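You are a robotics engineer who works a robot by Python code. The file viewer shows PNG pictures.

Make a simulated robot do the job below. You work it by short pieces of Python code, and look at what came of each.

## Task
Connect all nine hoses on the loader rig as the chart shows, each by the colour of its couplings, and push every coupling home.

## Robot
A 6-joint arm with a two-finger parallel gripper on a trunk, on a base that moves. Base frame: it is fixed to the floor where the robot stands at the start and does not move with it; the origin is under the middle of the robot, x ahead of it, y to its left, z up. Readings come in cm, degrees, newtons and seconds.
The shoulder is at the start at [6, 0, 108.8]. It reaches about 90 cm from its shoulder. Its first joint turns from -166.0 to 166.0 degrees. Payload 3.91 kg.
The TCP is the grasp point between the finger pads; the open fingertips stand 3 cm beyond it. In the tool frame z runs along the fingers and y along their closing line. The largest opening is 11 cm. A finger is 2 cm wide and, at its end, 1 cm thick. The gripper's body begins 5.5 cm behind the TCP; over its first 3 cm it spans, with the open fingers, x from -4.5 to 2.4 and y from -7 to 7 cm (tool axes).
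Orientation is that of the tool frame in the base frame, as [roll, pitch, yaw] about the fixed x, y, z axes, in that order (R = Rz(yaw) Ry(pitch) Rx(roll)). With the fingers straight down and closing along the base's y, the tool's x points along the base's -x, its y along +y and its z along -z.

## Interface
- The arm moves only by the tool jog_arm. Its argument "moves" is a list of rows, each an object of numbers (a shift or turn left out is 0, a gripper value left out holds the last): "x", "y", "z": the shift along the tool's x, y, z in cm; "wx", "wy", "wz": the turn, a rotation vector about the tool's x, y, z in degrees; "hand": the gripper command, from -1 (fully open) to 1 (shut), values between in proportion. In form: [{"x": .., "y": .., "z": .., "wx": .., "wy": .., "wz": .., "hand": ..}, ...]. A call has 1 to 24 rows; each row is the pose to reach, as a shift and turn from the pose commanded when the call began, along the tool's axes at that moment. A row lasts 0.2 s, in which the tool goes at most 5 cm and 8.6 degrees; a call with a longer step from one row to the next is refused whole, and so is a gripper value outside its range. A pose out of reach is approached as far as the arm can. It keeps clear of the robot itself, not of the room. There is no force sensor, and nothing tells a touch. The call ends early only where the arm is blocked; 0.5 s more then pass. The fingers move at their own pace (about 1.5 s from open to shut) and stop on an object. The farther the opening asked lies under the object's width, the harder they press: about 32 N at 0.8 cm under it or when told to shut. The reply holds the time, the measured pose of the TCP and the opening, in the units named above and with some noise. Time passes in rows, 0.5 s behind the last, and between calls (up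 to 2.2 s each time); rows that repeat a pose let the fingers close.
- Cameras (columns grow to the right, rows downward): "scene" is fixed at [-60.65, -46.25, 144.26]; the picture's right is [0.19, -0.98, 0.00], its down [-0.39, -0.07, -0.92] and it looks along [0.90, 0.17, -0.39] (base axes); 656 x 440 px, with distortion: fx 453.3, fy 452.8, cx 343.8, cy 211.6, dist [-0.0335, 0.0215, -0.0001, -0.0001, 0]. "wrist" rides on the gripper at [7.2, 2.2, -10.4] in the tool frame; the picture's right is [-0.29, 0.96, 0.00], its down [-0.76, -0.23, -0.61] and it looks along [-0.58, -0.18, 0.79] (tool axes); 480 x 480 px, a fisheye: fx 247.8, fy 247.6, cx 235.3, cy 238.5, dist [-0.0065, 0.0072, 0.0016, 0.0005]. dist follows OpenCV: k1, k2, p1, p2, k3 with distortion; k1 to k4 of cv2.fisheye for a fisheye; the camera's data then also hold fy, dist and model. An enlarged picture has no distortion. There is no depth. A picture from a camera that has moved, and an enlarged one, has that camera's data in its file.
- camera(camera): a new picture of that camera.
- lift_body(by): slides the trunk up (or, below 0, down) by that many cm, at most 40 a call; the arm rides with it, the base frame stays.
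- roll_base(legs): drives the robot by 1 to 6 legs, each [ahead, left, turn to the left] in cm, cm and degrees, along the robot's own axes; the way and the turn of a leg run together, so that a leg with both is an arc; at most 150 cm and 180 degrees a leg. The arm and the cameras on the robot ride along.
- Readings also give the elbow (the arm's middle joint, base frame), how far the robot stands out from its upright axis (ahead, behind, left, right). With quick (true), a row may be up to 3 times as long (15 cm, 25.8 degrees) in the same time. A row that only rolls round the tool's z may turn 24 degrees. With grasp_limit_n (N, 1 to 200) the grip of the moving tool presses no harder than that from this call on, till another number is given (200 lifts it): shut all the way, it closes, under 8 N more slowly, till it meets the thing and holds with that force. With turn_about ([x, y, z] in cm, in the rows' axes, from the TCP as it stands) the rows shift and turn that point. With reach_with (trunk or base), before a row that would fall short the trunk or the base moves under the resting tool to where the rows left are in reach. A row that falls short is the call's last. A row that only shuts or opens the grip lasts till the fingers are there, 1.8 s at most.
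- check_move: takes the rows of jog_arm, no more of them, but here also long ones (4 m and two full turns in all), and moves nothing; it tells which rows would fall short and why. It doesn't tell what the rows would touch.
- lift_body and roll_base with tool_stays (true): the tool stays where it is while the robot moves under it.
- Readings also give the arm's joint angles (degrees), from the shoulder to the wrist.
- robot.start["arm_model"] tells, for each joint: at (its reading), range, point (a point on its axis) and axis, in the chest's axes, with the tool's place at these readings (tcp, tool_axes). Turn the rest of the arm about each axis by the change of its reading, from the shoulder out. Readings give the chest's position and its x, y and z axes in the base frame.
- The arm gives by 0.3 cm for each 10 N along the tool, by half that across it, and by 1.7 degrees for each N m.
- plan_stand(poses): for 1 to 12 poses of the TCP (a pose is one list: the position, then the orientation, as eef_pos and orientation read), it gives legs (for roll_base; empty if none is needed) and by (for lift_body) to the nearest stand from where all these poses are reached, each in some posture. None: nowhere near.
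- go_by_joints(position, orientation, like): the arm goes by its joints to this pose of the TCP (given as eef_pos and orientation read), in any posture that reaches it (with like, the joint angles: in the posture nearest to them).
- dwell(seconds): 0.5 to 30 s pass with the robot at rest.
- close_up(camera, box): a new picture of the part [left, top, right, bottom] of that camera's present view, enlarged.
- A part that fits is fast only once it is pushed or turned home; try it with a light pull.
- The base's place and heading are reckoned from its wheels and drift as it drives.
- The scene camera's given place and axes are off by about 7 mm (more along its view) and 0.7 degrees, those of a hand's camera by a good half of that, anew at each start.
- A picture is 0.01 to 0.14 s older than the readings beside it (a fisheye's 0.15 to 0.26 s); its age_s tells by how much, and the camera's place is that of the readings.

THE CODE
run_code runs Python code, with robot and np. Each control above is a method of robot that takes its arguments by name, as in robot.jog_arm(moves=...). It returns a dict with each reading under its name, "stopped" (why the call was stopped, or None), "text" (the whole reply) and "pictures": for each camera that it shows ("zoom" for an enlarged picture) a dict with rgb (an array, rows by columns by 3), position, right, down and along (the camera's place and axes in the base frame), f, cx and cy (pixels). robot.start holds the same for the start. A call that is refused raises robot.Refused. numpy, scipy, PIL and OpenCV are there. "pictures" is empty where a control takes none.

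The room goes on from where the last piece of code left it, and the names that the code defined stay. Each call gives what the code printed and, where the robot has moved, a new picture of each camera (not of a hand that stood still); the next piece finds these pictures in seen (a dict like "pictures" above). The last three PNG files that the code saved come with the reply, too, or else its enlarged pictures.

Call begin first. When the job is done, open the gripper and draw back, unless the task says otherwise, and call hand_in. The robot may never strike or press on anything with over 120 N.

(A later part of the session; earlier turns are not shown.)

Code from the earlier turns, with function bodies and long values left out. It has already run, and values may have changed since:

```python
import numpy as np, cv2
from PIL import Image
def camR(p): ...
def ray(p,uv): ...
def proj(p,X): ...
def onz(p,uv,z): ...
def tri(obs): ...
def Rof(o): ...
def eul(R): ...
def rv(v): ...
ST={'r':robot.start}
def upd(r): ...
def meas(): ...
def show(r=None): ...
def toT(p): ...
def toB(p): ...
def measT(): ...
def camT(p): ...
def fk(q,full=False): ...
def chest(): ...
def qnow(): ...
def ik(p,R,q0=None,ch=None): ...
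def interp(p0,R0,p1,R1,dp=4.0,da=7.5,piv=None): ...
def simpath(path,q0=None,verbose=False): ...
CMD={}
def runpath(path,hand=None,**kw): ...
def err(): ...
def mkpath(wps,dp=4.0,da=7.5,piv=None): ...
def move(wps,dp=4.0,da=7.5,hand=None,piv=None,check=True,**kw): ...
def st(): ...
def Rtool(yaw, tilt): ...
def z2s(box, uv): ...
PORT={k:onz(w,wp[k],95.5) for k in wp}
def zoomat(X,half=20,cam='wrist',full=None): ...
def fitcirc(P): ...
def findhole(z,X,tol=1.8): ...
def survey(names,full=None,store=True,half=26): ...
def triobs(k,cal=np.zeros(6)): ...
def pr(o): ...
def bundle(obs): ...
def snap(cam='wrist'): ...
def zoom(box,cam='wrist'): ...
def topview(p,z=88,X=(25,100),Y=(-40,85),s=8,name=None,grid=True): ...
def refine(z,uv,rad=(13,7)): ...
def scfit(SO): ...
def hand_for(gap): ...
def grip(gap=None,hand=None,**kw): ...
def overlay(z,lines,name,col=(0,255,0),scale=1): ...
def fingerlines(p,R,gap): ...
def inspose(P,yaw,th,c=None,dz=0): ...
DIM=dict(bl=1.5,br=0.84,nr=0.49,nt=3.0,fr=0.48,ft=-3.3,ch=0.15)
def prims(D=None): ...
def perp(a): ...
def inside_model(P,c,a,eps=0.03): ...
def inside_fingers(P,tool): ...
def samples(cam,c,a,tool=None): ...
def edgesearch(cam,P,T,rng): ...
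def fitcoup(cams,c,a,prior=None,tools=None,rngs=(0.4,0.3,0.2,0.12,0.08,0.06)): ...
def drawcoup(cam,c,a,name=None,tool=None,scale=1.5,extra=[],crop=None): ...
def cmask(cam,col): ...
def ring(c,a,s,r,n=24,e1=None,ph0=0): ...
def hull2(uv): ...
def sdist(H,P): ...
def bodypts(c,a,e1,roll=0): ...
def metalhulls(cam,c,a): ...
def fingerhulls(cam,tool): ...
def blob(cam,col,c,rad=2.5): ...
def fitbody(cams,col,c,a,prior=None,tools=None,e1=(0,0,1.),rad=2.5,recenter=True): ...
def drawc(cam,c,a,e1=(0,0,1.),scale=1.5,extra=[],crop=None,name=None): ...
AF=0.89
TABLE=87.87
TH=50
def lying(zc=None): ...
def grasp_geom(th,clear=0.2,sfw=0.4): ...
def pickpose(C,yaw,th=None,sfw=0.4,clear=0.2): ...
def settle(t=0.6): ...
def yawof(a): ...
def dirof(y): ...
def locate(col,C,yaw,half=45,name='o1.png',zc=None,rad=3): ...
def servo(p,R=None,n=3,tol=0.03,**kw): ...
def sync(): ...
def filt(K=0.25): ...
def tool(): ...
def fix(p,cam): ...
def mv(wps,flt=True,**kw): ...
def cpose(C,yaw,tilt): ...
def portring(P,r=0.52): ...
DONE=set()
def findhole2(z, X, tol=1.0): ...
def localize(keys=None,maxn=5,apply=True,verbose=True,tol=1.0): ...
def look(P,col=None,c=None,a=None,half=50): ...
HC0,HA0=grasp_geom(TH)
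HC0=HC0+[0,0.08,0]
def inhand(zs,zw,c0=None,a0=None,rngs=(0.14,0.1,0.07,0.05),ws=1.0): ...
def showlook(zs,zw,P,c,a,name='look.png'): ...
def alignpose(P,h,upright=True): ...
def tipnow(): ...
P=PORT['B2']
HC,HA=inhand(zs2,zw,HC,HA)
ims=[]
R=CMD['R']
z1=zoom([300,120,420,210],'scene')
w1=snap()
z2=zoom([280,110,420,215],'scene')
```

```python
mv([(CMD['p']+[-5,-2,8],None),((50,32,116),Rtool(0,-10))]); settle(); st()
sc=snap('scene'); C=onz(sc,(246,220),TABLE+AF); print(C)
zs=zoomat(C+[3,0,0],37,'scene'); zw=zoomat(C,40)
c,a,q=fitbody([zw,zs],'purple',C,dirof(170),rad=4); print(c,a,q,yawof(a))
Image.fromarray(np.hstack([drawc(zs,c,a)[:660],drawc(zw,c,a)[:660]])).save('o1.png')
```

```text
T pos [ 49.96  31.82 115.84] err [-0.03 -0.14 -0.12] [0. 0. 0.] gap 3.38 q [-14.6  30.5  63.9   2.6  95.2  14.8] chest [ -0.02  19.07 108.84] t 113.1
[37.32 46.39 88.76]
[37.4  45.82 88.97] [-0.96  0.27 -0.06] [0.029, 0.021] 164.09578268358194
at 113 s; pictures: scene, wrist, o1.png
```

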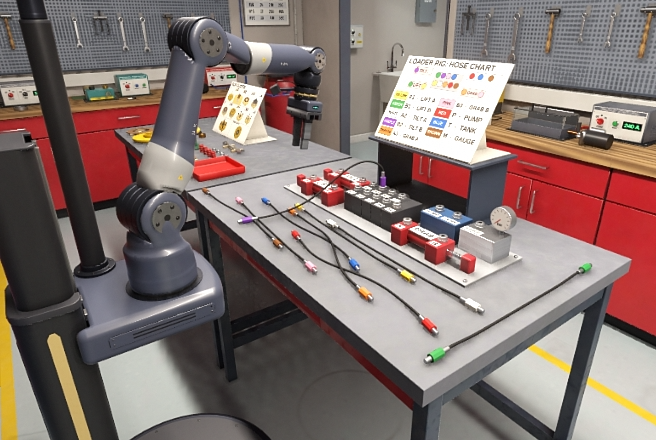

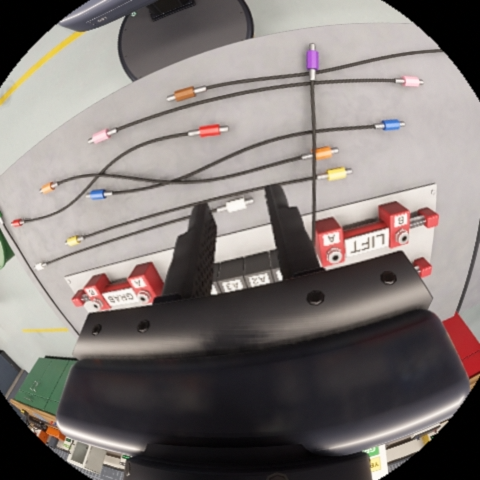

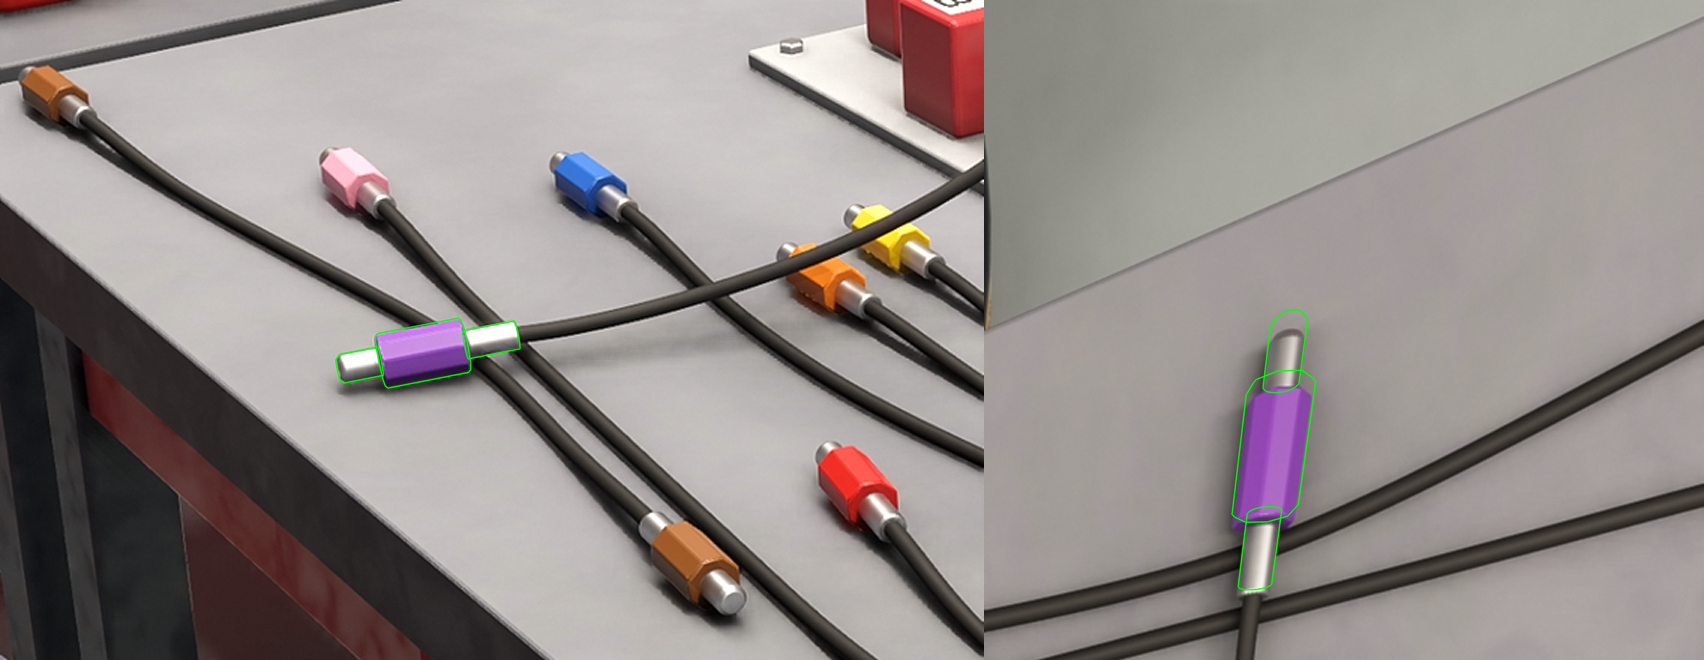

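```python
def hover(col,C,yaw,h=5,gap=3.6,via=None,zc=None):
    p,R=pickpose(C,yaw); a=dirof(yaw)
    wps=(via or [])+[(p+[0,0,h+6],R),(p+[0,0,h]-a*1.0,R)]
    w_,j_,qs=simpath(mkpath(wps+[(p,R)])); print('sim',round(w_,2),round(j_,1),qs[-1],qs.min(0),qs.max(0))
    mv(wps,hand=hand_for(gap),dp=3.5,da=7); settle(); st()
    return locate(col,C,yaw,zc=zc)
C=np.array([37.4,45.8,TABLE+AF]);yaw=164
C,yaw=hover('purple',C,yaw,zc=88.95)
```

```text
sim 0.0 5.4 [-23.83  61.24  71.51  29.73  89.51  28.38] [-23.84  33.09  65.     6.08  89.51  19.08] [-16.45  61.24  71.51  30.23 100.07  34.39]
T pos [40.42 45.24 95.78] err [0.15 0.18 0.01] [ 0.  -0.  -0.1] gap 3.58 q [-23.1  56.8  69.6  29.8  95.5  31.1] chest [  0.01  19.1  108.84] t 116.5
purple at [37.51 45.73 88.94] yaw 164.4 [0.03]
at 117 s; pictures: scene, wrist, o1.png
```

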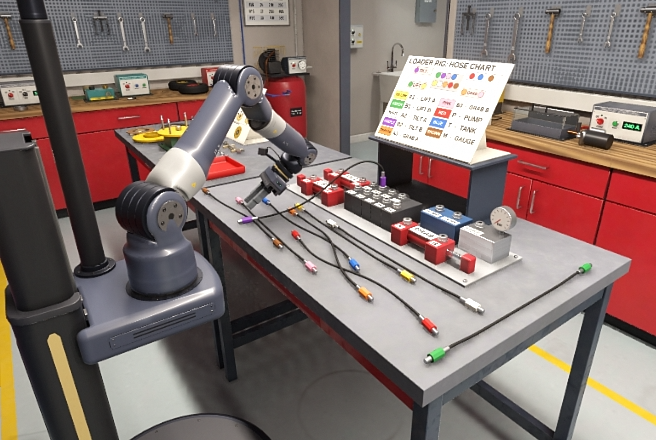

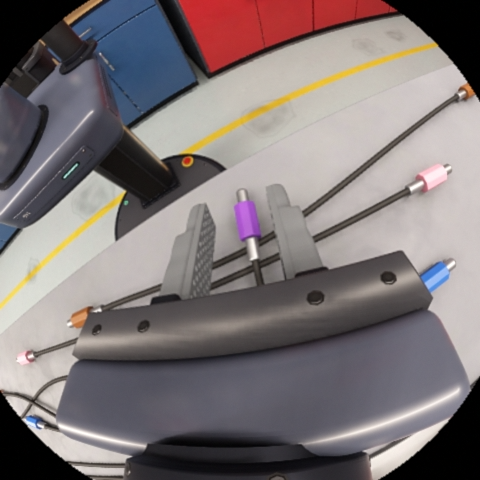

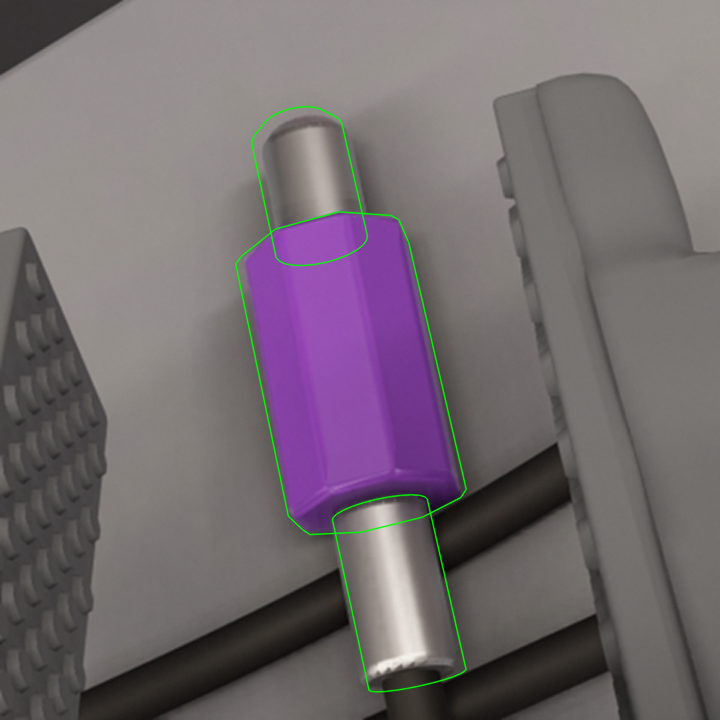

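```python
DIM['nt']=2.92
def pick(col,C,yaw,zc=None,lift=3,gap=3.3,sfw=0.4,dz=0.0,relocate=True):
    global HC,HA
    C=np.array([C[0],C[1],TABLE+AF+dz]);p,R=pickpose(C,yaw,sfw=sfw)
    mv([(p+[0,0,1.0],R)],dp=1.5,hand=hand_for(gap)); settle(0.5)
    if relocate:
        C2,yaw2=locate(col,C,yaw,zc=zc,name=None,rad=1.5)
        if np.linalg.norm((C2-C)[:2])>1.0 or abs((yaw2-yaw+180)%360-180)>10: raise RuntimeError('coupling moved')
        C=np.array([C2[0],C2[1],C[2]]);yaw=yaw2
    p,R=pickpose(C,yaw,sfw=sfw)
    mv([(p+[0,0,0.5],R),(p,R)],dp=0.5); st()
    z0=zoomat(C,45)
    grip(hand=1); settle(0.5)
    print('gap',ST['r']['finger_gap'])
    mv([(CMD['p']+[0,0,lift],None)],dp=1.5)
    HC,HA=HC0.copy(),HA0.copy()
    p,R,g=tool(); z1=zoomat(p+R@HC,45)
    Image.fromarray(np.hstack([z0['rgb'],drawc(z1,p+R@HC,R@HA,e1=R[:,1],scale=1)])).save('pick.png'); st()
pick('purple',C,yaw,zc=88.95,dz=0.05)
if 1.4<ST['r']['finger_gap']<1.8:
    mv([cpose((42,48,99),-16,-25),cpose((52,55,104),-16,15)],dp=2.5,da=6); st()
    zs=zoom([200,100,480,310],'scene')
```

```text
purple at [37.72 45.97 88.94] yaw 165.2 [0.039]
T pos [39.41 45.52 90.96] err [-0.14  0.03  0.11] [0. 0. 0.] gap 3.28 q [-24.2  61.2  70.6  29.3  90.4  28.1] chest [  0.01  19.1  108.84] t 118.9
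gap 1.58
T pos [39.39 45.52 94.1 ] err [-0.11  0.03  0.19] [0. 0. 0.] gap 1.58 q [-24.2  57.8  71.   29.3  93.1  29.7] chest [  0.01  19.1  108.84] t 121.1
T pos [ 50.91  55.09 106.71] err [-0.08 -0.08  0.08] [0. 0. 0.] gap 1.58 q [-42.7  43.2  60.6 -13.9  69.   63.6] chest [ -0.19  18.97 108.83] t 124.0
at 124 s; pictures: scene, wrist, pick.png
```

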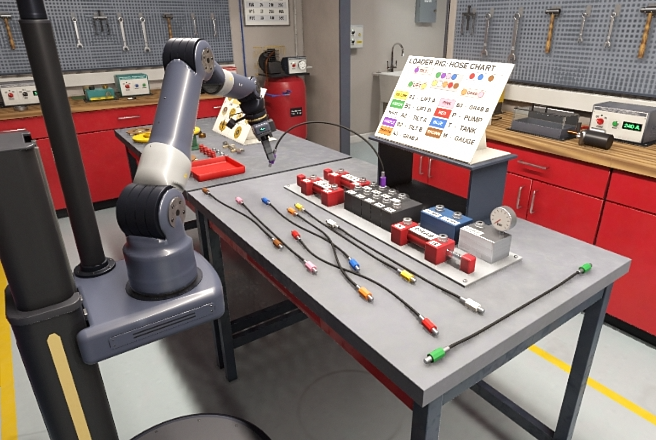

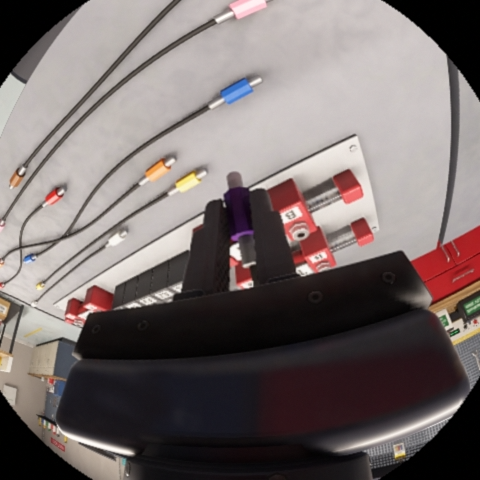

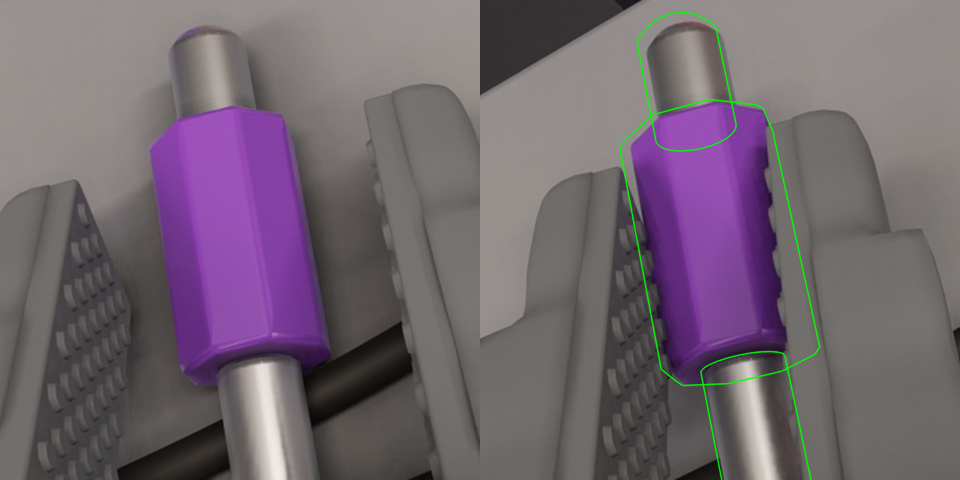

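```python
def inhand(zs,zw,c0=None,a0=None,rngs=(0.16,0.12,0.08,0.06,0.05)):
    p,R,g=zw['tool'];c0=HC0 if c0 is None else c0;a0=HA0 if a0 is None else a0
    def prior(c,a):
        ct=R.T@(c-p);at=R.T@a
        return np.r_[(ct-HC0)/[0.2,0.05,0.2],(at-HA0)/[0.08,0.015,0.08]]
    cams=[zw]+([zs] if zs is not None else [])
    c,a,q=fitcoup(cams,p+R@c0,R@a0,prior=prior,tools=[zw['tool']]*len(cams),rngs=rngs)
    ct,at=R.T@(c-p),R.T@a
    print('inhand',ct-HC0,'pitch',round(float(np.degrees(np.arctan2(at[2],at[0]))),1),'side',round(float(np.degrees(at[1])),1),q)
    return ct,at
def views(half=50):
    p,R,g=tool();mid=p+R@(HC+HA*2.2)
    return zoomat(mid,37,'scene'),zoomat(mid,half)
def approach(k,yaw,via=[],h=0.8,keys=None):
    global HC,HA
    P=PORT[k]; t=90-TH
    wps=via+[cpose(P+[0,0,7.5]-dirof(yaw)*2,yaw,t),cpose(P+[0,0,5.0],yaw,t)]
    w_,j_,qs=simpath(mkpath(wps+[cpose(P+[0,0,0.5],yaw,t)])); print('sim',round(w_,2),round(j_,1),qs[-1],qs.min(0),qs.max(0))
    mv(wps,dp=2.5,da=6); settle(); localize(keys,maxn=4)
    mv([cpose(P+[0,0,DIM['nt']+h],yaw,t)],dp=1,flt=False); settle(); localize(keys,maxn=4); st()
    zs,zw=views(); HC,HA=inhand(zs,zw,HC,HA); showlook(zs,zw,P,HC,HA)
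    return zs,zw
zs,zw=approach('TILTB',15,via=[cpose((66,58,104),5,35)])
```

```text
sim 0.0 8.7 [-28.28  75.53  22.09 -12.78  43.86  19.95] [-41.95  46.14  19.31 -24.42  43.86  18.42] [-28.28  75.53  56.75 -11.72  65.24  59.03]
localize [ 0.01 -0.12 -0.03] sd [0.06 0.03 0.04] [('TILTB', 0.0, 0.55), ('TILTA', 0.0, 0.54)]
localize [-0.07  0.12 -0.06] sd [0.06 0.03 0.04] [('TILTB', 0.0, 0.55), ('TILTA', 0.01, 0.54)]
T pos [ 77.67  55.   100.76] err [ 0.12  0.05 -0.04] [ 0.15 -0.27  0.26] gap 1.58 q [-28.3  72.7  22.4 -12.   46.   18.9] chest [ -0.13  18.96 108.83] t 129.1
inhand [-0.11  0.02  0.13] pitch 52.5 side 0.2 [(33, 52), (34, 34)]
tip-port [0.23 0.25 0.73] axis [ 0.05  0.02 -1.  ]
at 129 s; pictures: scene, wrist, look.png
```

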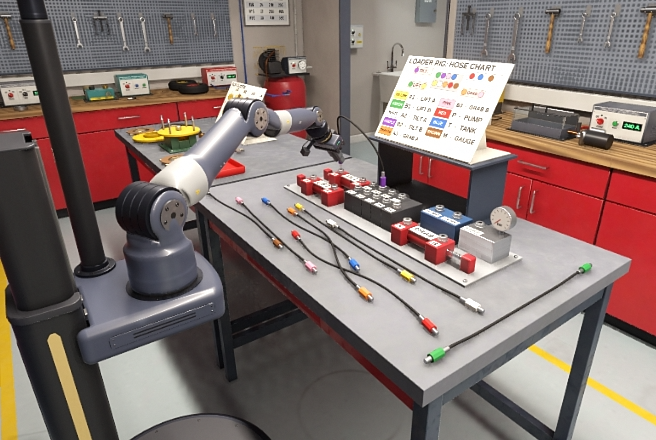

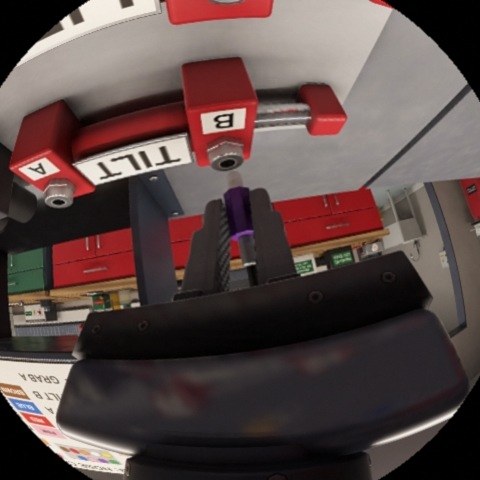

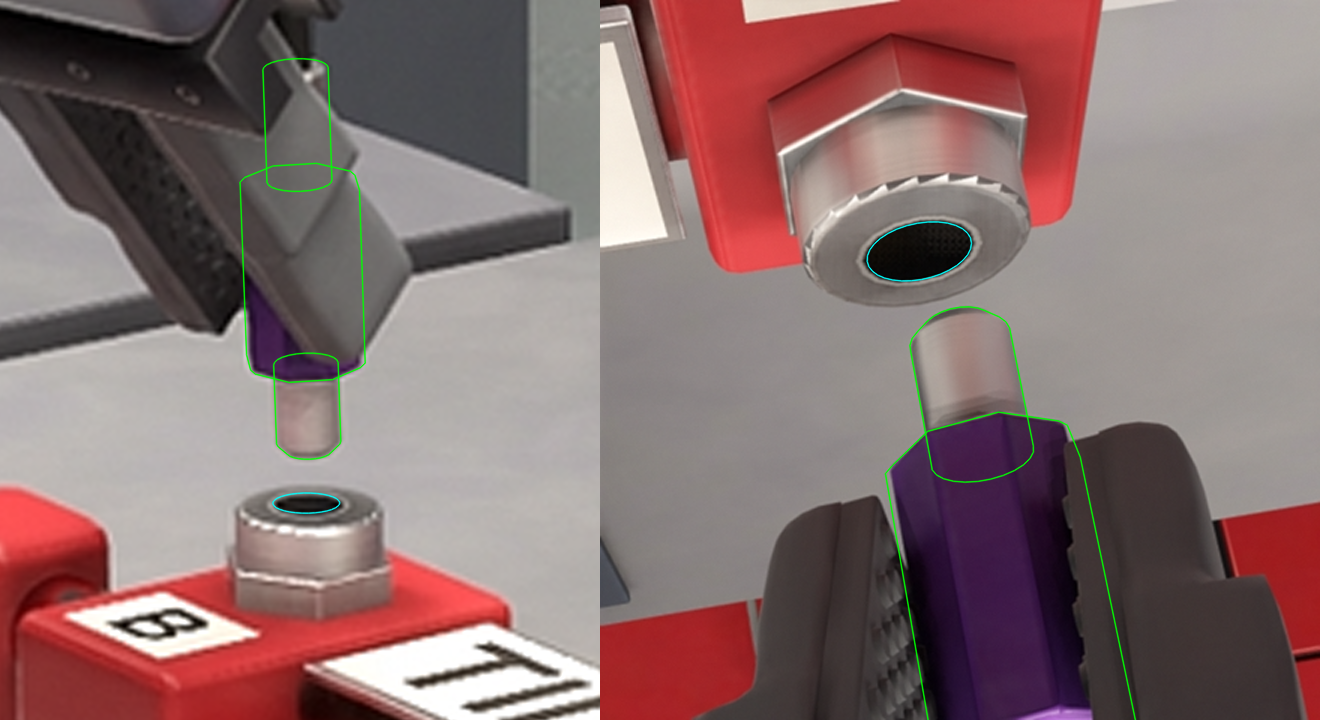

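```python
def align(k,keys=None,h=0.55,tol=0.07,n=4):
    global HC,HA
    P=PORT[k]
    for i in range(n):
        mv([alignpose(P,h,upright=(i==0))],dp=1,flt=False); settle(0.5); localize(keys,maxn=4,verbose=False,tol=0.6)
        e=tipnow()-P; print('align',e)
        if np.linalg.norm(e[:2])<tol: break
    zs,zw=views(); HC,HA=inhand(zs,zw,HC,HA,rngs=(0.08,0.06,0.05)); showlook(zs,zw,P,HC,HA)
    return np.linalg.norm((tipnow()-P)[:2])
def insert(k,push=-2.35):
    P=PORT[k];ims=[]
    b=np.mean([measT()[0]-CMD['p']],0)
    def step(h,dp=0.3):
        r=mv([alignpose(P,h,False)],dp=dp,flt=False); settle(0.5)
        e=err(); lag=e[0][2]; print(' h',h,'lag',e[0],'rot',e[1],'depth',round(h+lag,2),'gap',ST['r']['finger_gap'])
        im=zoomat(P+[0,0,0.8+lag*0],42)['rgb']; ims.append(cv2.resize(im,(360,360))); return h+lag,r
    d,r=step(-0.55)
    if d>-0.15 or r['stopped']:
        Image.fromarray(np.hstack(ims)).save('ins.png'); print('NOT ENTERING'); return False
    d,r=step(push,0.25)
    step(-1.45); d2,r=step(-1.0); step(-1.4)
    Image.fromarray(np.hstack(ims)).save('ins.png')
    return d2<-1.2
e=align('TILTB')
if e<0.1: print(insert('TILTB'))
```

```text
align [-0.03 -0.01  0.6 ]
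inhand [-0.09  0.02  0.1 ] pitch 52.5 side 0.3 [(27, 52), (34, 35)]
tip-port [-0.06 -0.01  0.61] axis [-0.01 -0.   -1.  ]
 h -0.55 lag [-0.02 -0.03  0.02] rot [ 0.04 -0.13  0.05] depth -0.53 gap 1.58
 h -2.35 lag [-0.01 -0.1   0.87] rot [ 0.3  -0.79  0.21] depth -1.48 gap 1.58
 h -1.45 lag [ 0.09 -0.07  0.  ] rot [ 0.3  -0.17  0.33] depth -1.45 gap 1.58
 h -1.0 lag [ 0.12 -0.01 -0.5 ] rot [0.14 0.41 0.33] depth -1.5 gap 1.58
 h -1.4 lag [ 0.07 -0.02 -0.12] rot [0.14 0.41 0.33] depth -1.52 gap 1.57
True
at 138 s; pictures: scene, wrist, look.png, ins.png
```

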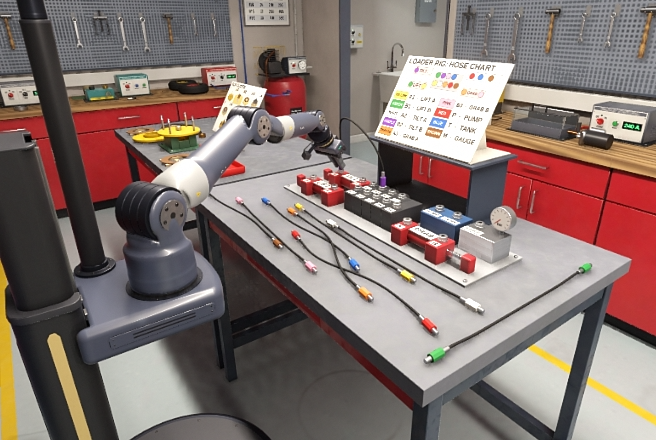

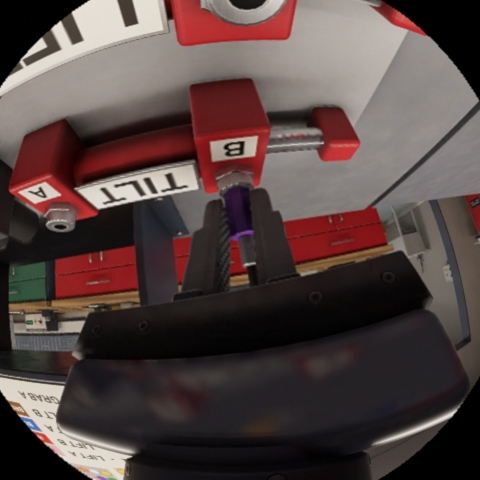

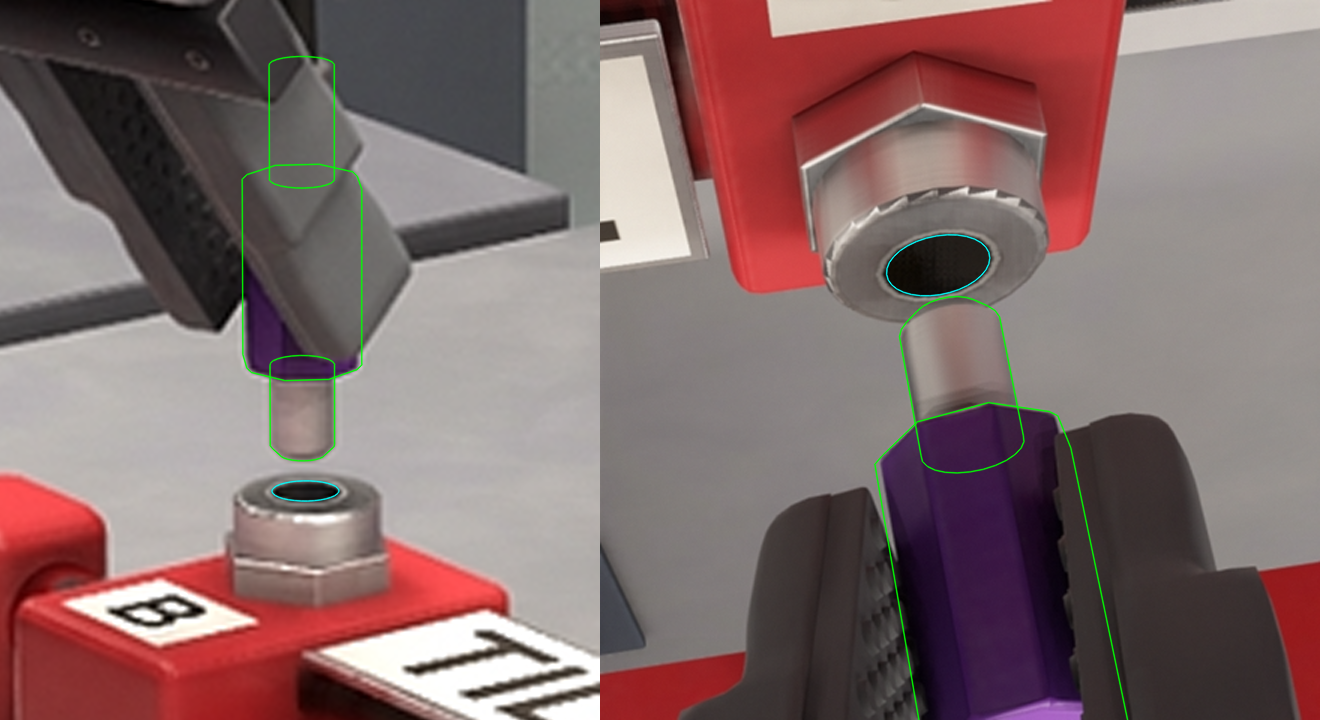

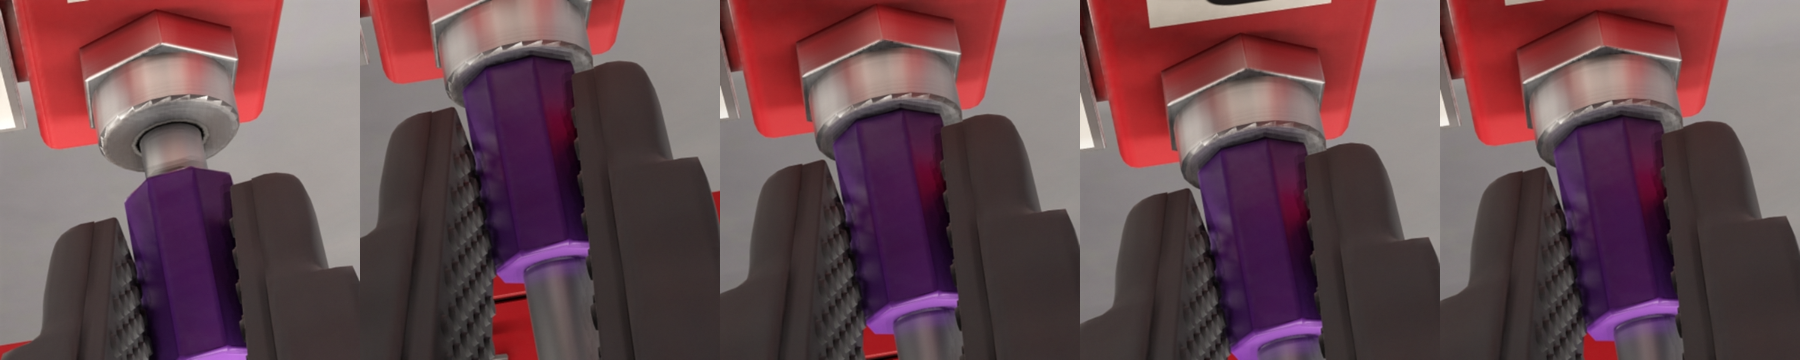

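```python
def release(k,gap=3.0,side=0.0,back=6,up=4):
    DONE.add(k)
    grip(gap); settle(0.5)
    R=CMD['R'];h=R[:,2].copy();h[2]=0;h/=np.linalg.norm(h);l=np.array([-h[1],h[0],0])
    p1=CMD['p']-R[:,2]*2.0-h*2.0
    mv([(p1,None),(p1-h*back+l*side+[0,0,up],None)],dp=1.5); st()
release('TILTB')
mv([((58,40,118),Rtool(0,15)),((54,22,126),Rtool(0,0))]); settle(); st()
w1=snap(); topview(w1,z=88.7,name='top.png')
zs=zoom([250,80,530,290],'scene'); Image.fromarray(zs['rgb']).save('o1.png')
```

```text
T pos [ 68.9   52.61 104.07] err [ 0.13  0.1  -0.24] [0. 0. 0.] gap 2.98 q [-30.3  54.   52.  -15.5  38.9  24.4] chest [ -0.07  19.04 108.78] t 141.1
T pos [ 53.86  22.04 125.91] err [-0.1   0.03 -0.07] [0. 0. 0.] gap 2.98 q [ -3.   28.   50.    0.1 102.1   3.4] chest [  0.01  19.15 108.75] t 144.7
at 145 s; pictures: scene, wrist, top.png, o1.png
```

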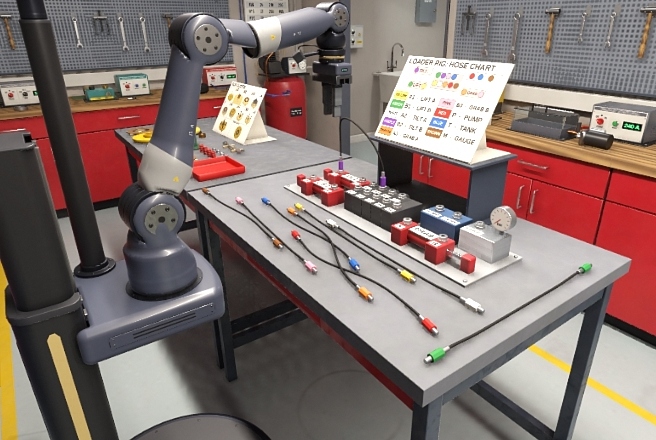

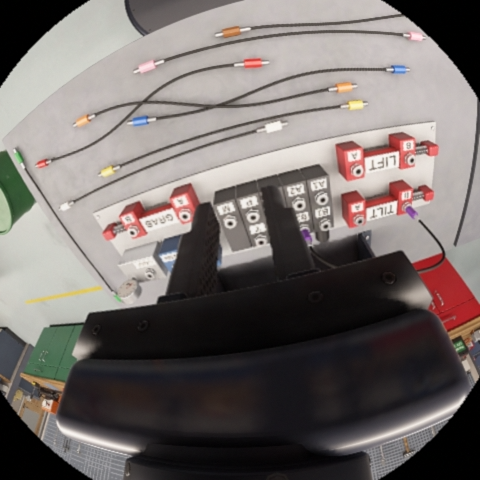

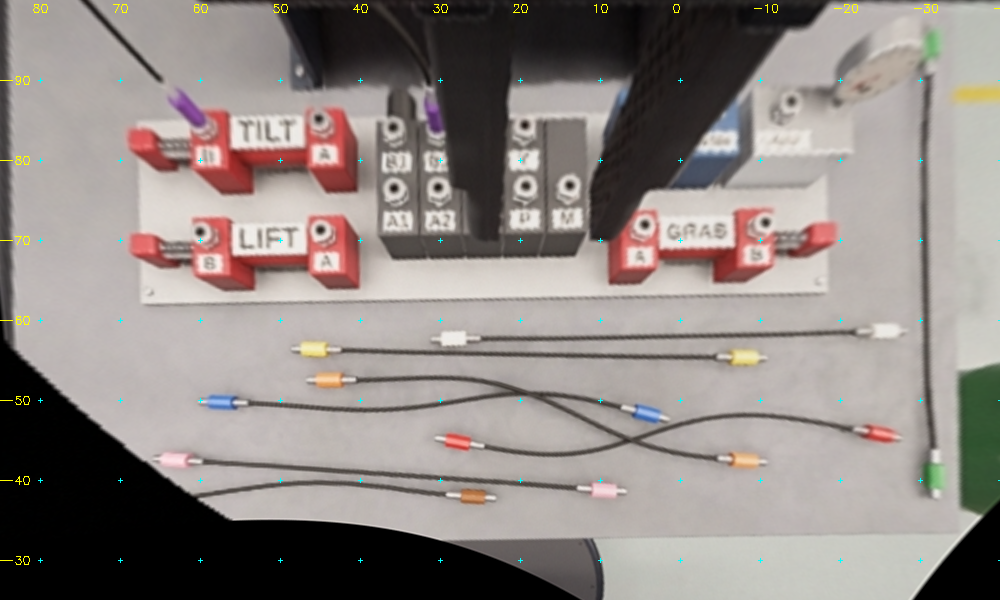

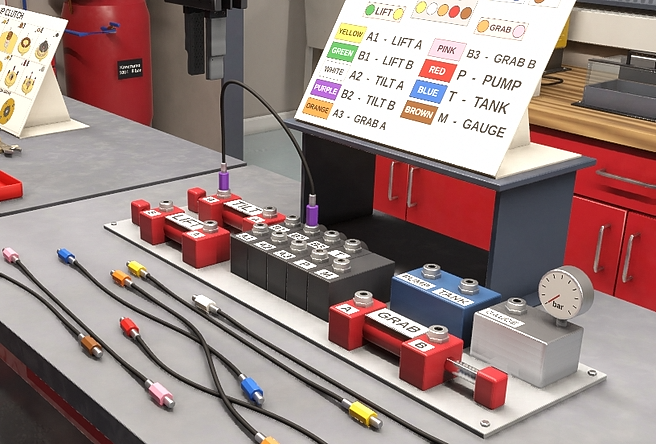

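```python
C=np.array([42.4,-8.0,TABLE+AF]);yaw=-92
C,yaw=hover('orange',C,yaw,via=[((46,4,112),Rtool(50,-20))])
pick('orange',C,yaw)
```

```text
sim 0.0 9.7 [ 14.92  48.48 103.87 -78.53  49.77 -36.32] [ -0.69  26.26  53.53 -78.53  49.77 -64.31] [ 14.92  48.48 104.86  -1.03 101.37  -5.24]
T pos [42.22 -5.21 95.61] err [-0.22 -0.11 -0.12] [0. 0. 0.] gap 3.59 q [ 13.7  40.5 105.3 -72.5  52.  -44.1] chest [  0.01  19.12 108.75] t 149.2
orange at [42.44 -7.51 88.75] yaw -93.9 [0.026]
orange at [42.24 -7.6  88.75] yaw -94.0 [0.024]
T pos [42.36 -5.77 90.8 ] err [-0.01 -0.07  0.03] [0. 0. 0.] gap 3.29 q [ 14.2  48.9 103.  -75.7  51.1 -36.4] chest [  0.01  19.12 108.76] t 152.2
gap 1.59
T pos [42.55 -5.68 93.69] err [ 0.14  0.01 -0.06] [0. 0. 0.] gap 1.59 q [ 14.   44.6 103.1 -72.3  52.3 -41.7] chest [  0.01  19.11 108.75] t 154.2
at 154 s; pictures: scene, wrist, o1.png, pick.png
```

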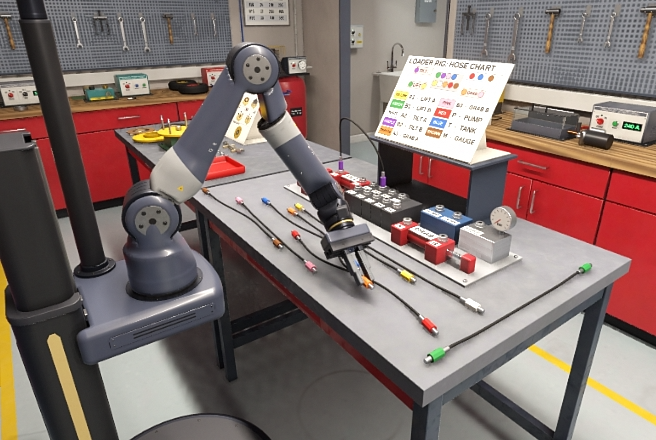

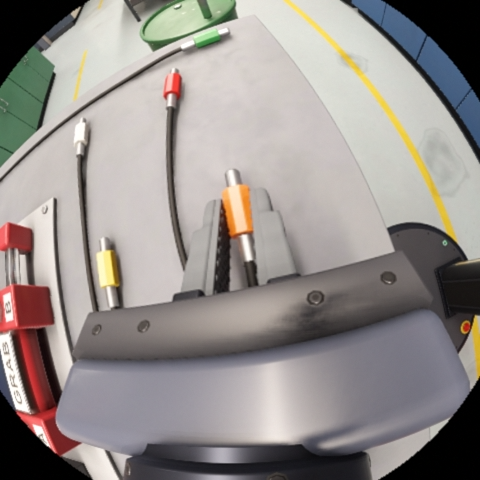

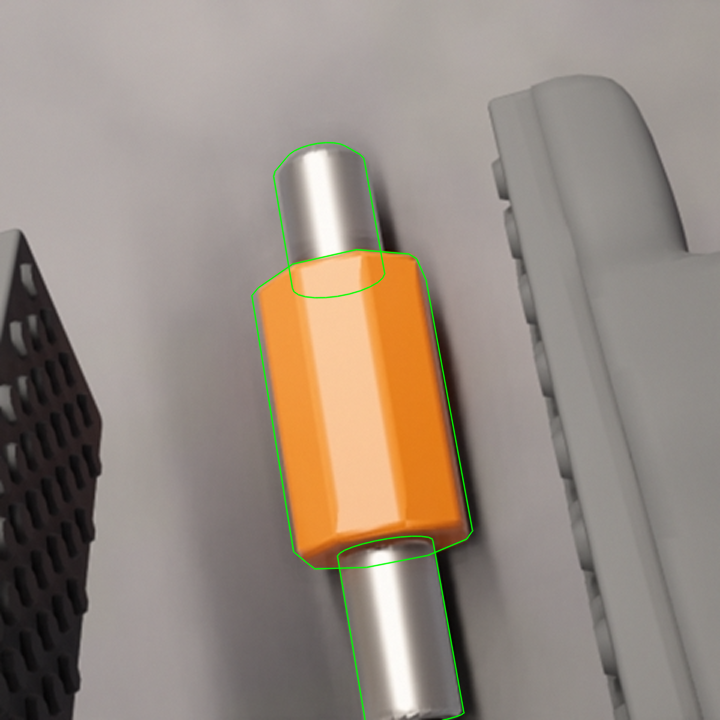

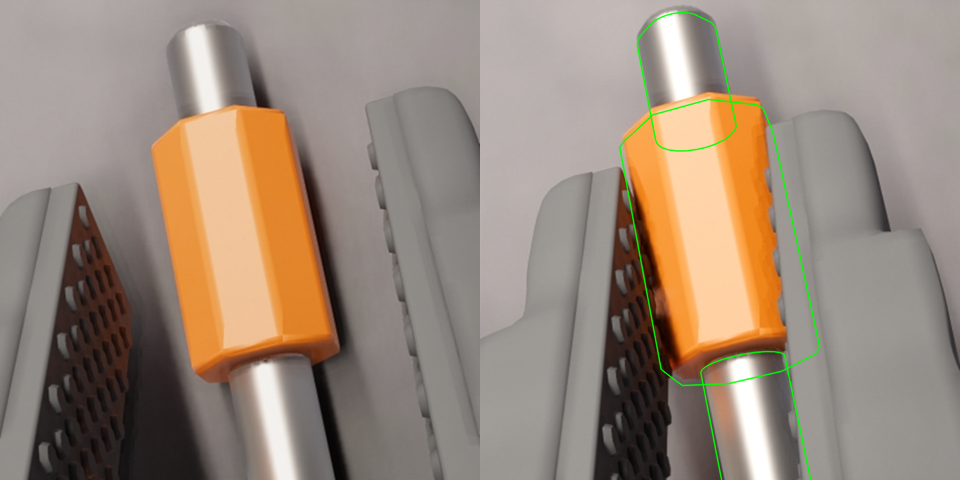

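```python
z0=TABLE+AF
def lie(x,y,h,yaw): return pickpose([x,y,z0+h],yaw)
def place(x,y,yaw,gap=3.0):
    mv([lie(x,y,1.0,yaw),lie(x,y,0.1,yaw)],dp=1.0)
    grip(gap); settle(0.5)
    mv([lie(x,y,8,yaw)],dp=2.5)
mv([lie(43,-6.5,12,-94),lie(52.5,-8,12,-90),lie(52.3,-12,5,-90),lie(52.0,-14,2,-90)],dp=2)
place(52.0,-14.5,-90)
mv([((50,10,116),Rtool(45,-20)),((52,22,122),Rtool(0,0))],hand=hand_for(8)); settle(); st()
w1=snap(); topview(w1,z=88.7,name='top.png');
```

```text
T pos [ 51.72  22.01 121.94] err [-0.21  0.   -0.05] [-0.  -0.   0.1] gap 8.03 q [-3.4 24.2 62.  -0.4 94.   3.9] chest [ -0.06  19.03 108.88] t 166.2
at 166 s; pictures: scene, wrist, top.png
```

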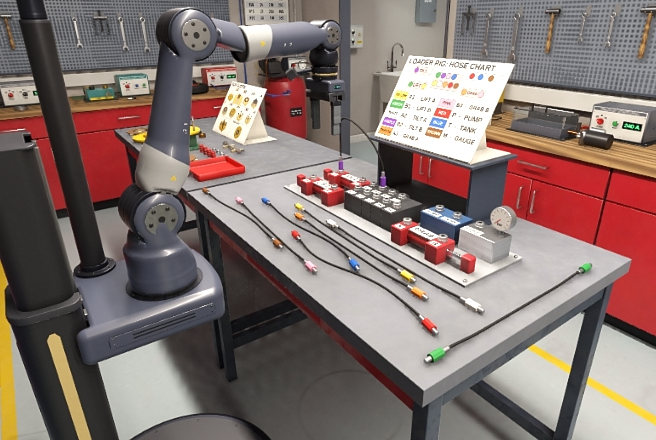

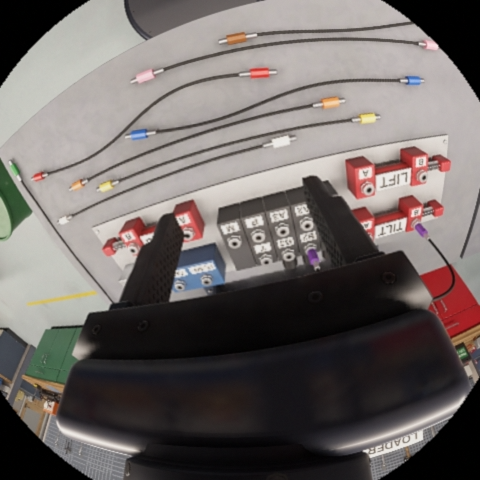

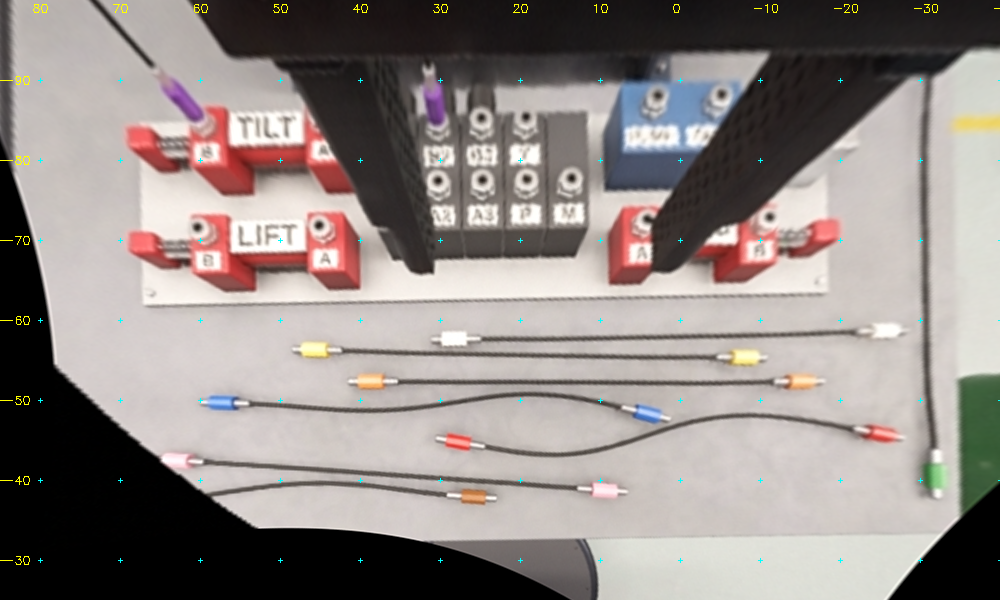

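```python
C=np.array([49.6,57.0,z0]);yaw=89
C,yaw=hover('blue',C,yaw,via=[((50,40,114),Rtool(-50,-20))])
pick('blue',C,yaw)
```

```text
sim 0.0 9.8 [-24.62  56.22  83.74  77.3   44.79  54.97] [-24.63  25.83  61.53   1.12  44.79  12.41] [-5.54 56.22 85.27 77.3  95.7  76.66]
T pos [49.81 54.22 95.6 ] err [ 0.21  0.12 -0.13] [-0.1  0.   0.2] gap 3.58 q [-23.5  49.8  85.1  72.2  46.9  61.3] chest [ -0.08  18.99 108.78] t 171.0
blue at [49.54 57.08 88.75] yaw 89.9 [0.037]
blue at [49.69 57.02 88.75] yaw 89.9 [0.032]
T pos [49.7  55.3  90.87] err [0.01 0.16 0.08] [0. 0. 0.] gap 3.28 q [-24.5  56.4  82.9  75.8  45.9  55.6] chest [ -0.08  18.99 108.78] t 174.0
gap 1.58
T pos [49.68 55.36 93.81] err [-0.01  0.17  0.01] [0. 0. 0.] gap 1.58 q [-24.6  52.7  83.2  72.6  46.7  60.2] chest [ -0.09  18.98 108.78] t 175.8
at 176 s; pictures: scene, wrist, o1.png, pick.png
```

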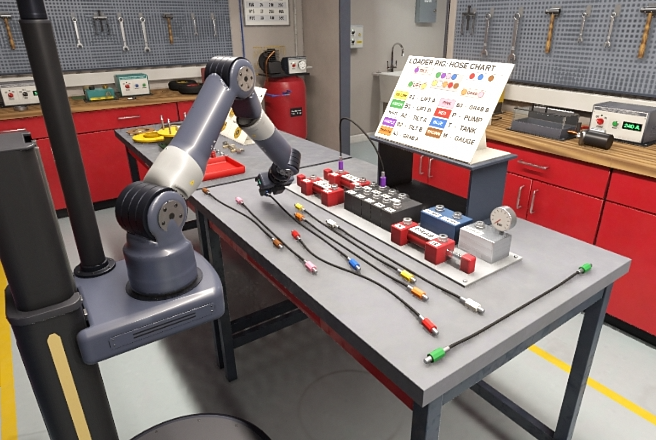

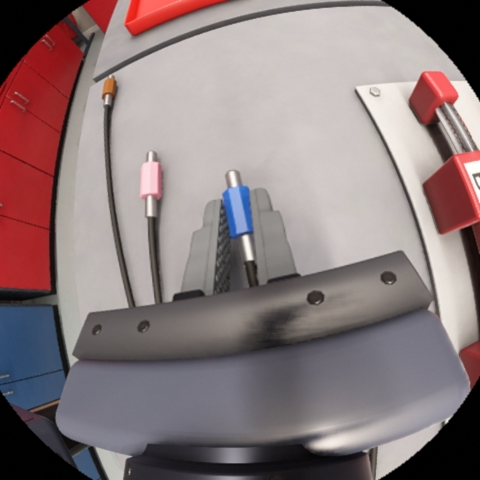

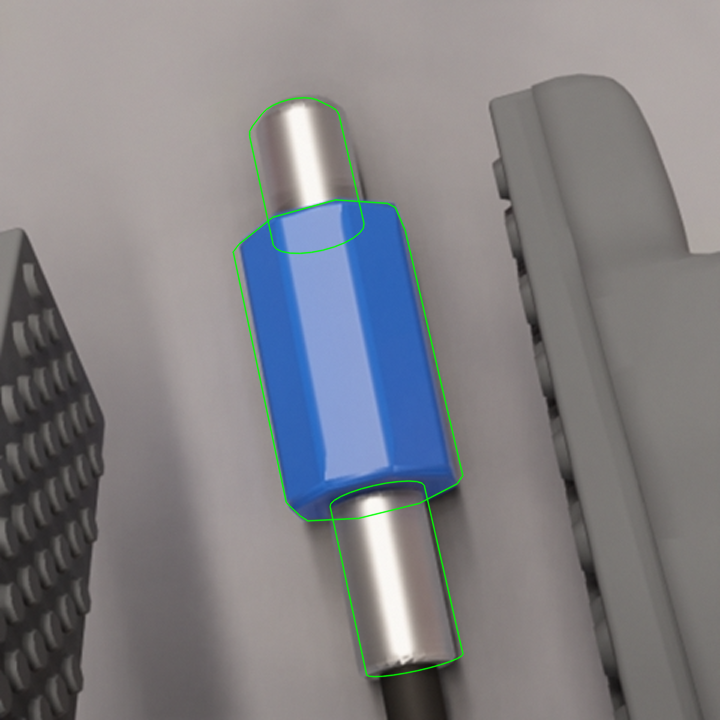

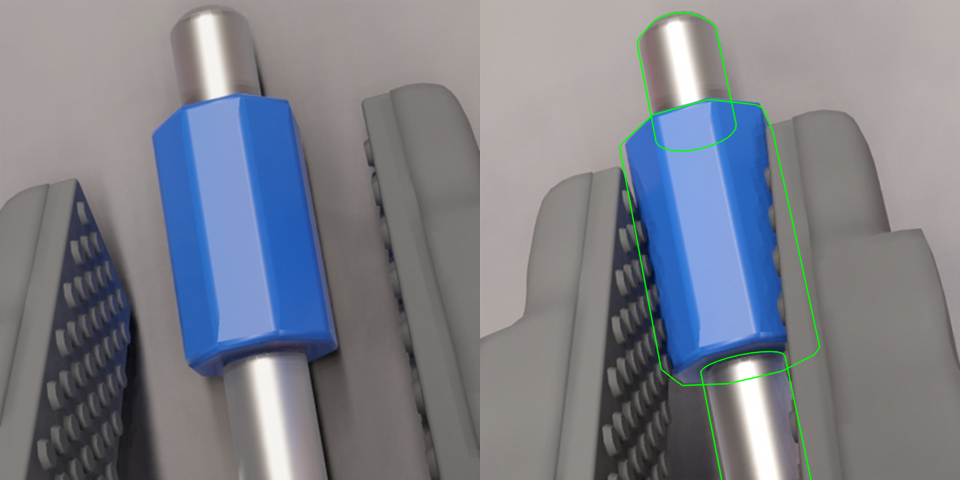

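```python
mv([cpose((51,51,100),-90,-25),cpose((58,40,105),-65,20),cpose((65,29,106),-25,40)],dp=2.5,da=6); st()
zs=zoom([200,100,480,310],'scene'); Image.fromarray(zs['rgb']).save('o1.png')
zs,zw=approach('T',0,via=[cpose((70,21,105),0,40)])
```

```text
T pos [ 63.2   29.89 108.05] err [0.03 0.09 0.09] [0. 0. 0.] gap 1.58 q [-19.2  35.4  78.6 -41.1  43.3  70. ] chest [ -0.1   18.96 108.78] t 180.6
sim 0.0 21.9 [-0.76 55.26 60.69 -2.03 24.02  2.84] [-15.08  35.15  58.9  -37.24  24.02   2.45] [-0.76 55.26 79.88 -1.68 36.57 59.24]
localize [-0.16  0.   -0.05] sd [0.04 0.02 0.04] [('P', 0.01, 0.54), ('A3', 0.0, 0.55), ('M', 0.0, 0.55), ('T', 0.01, 0.55)]
localize [-0.06 -0.03 -0.02] sd [0.04 0.02 0.04] [('P', 0.02, 0.54), ('A3', 0.0, 0.55), ('M', 0.01, 0.55), ('T', 0.02, 0.55)]
T pos [ 76.12  20.2  102.08] err [0.   0.02 0.05] [-0.  -0.3 -0.1] gap 1.58 q [-0.6 52.3 60.3 -1.7 27.1  2.4] chest [  0.11  19.03 108.87] t 185.8
inhand [0.02 0.02 0.02] pitch 49.2 side 0.3 [(38, 53), (31, 33)]
tip-port [-0.08  0.    0.76] axis [-0.01  0.01 -1.  ]
at 186 s; pictures: scene, wrist, o1.png, look.png
```

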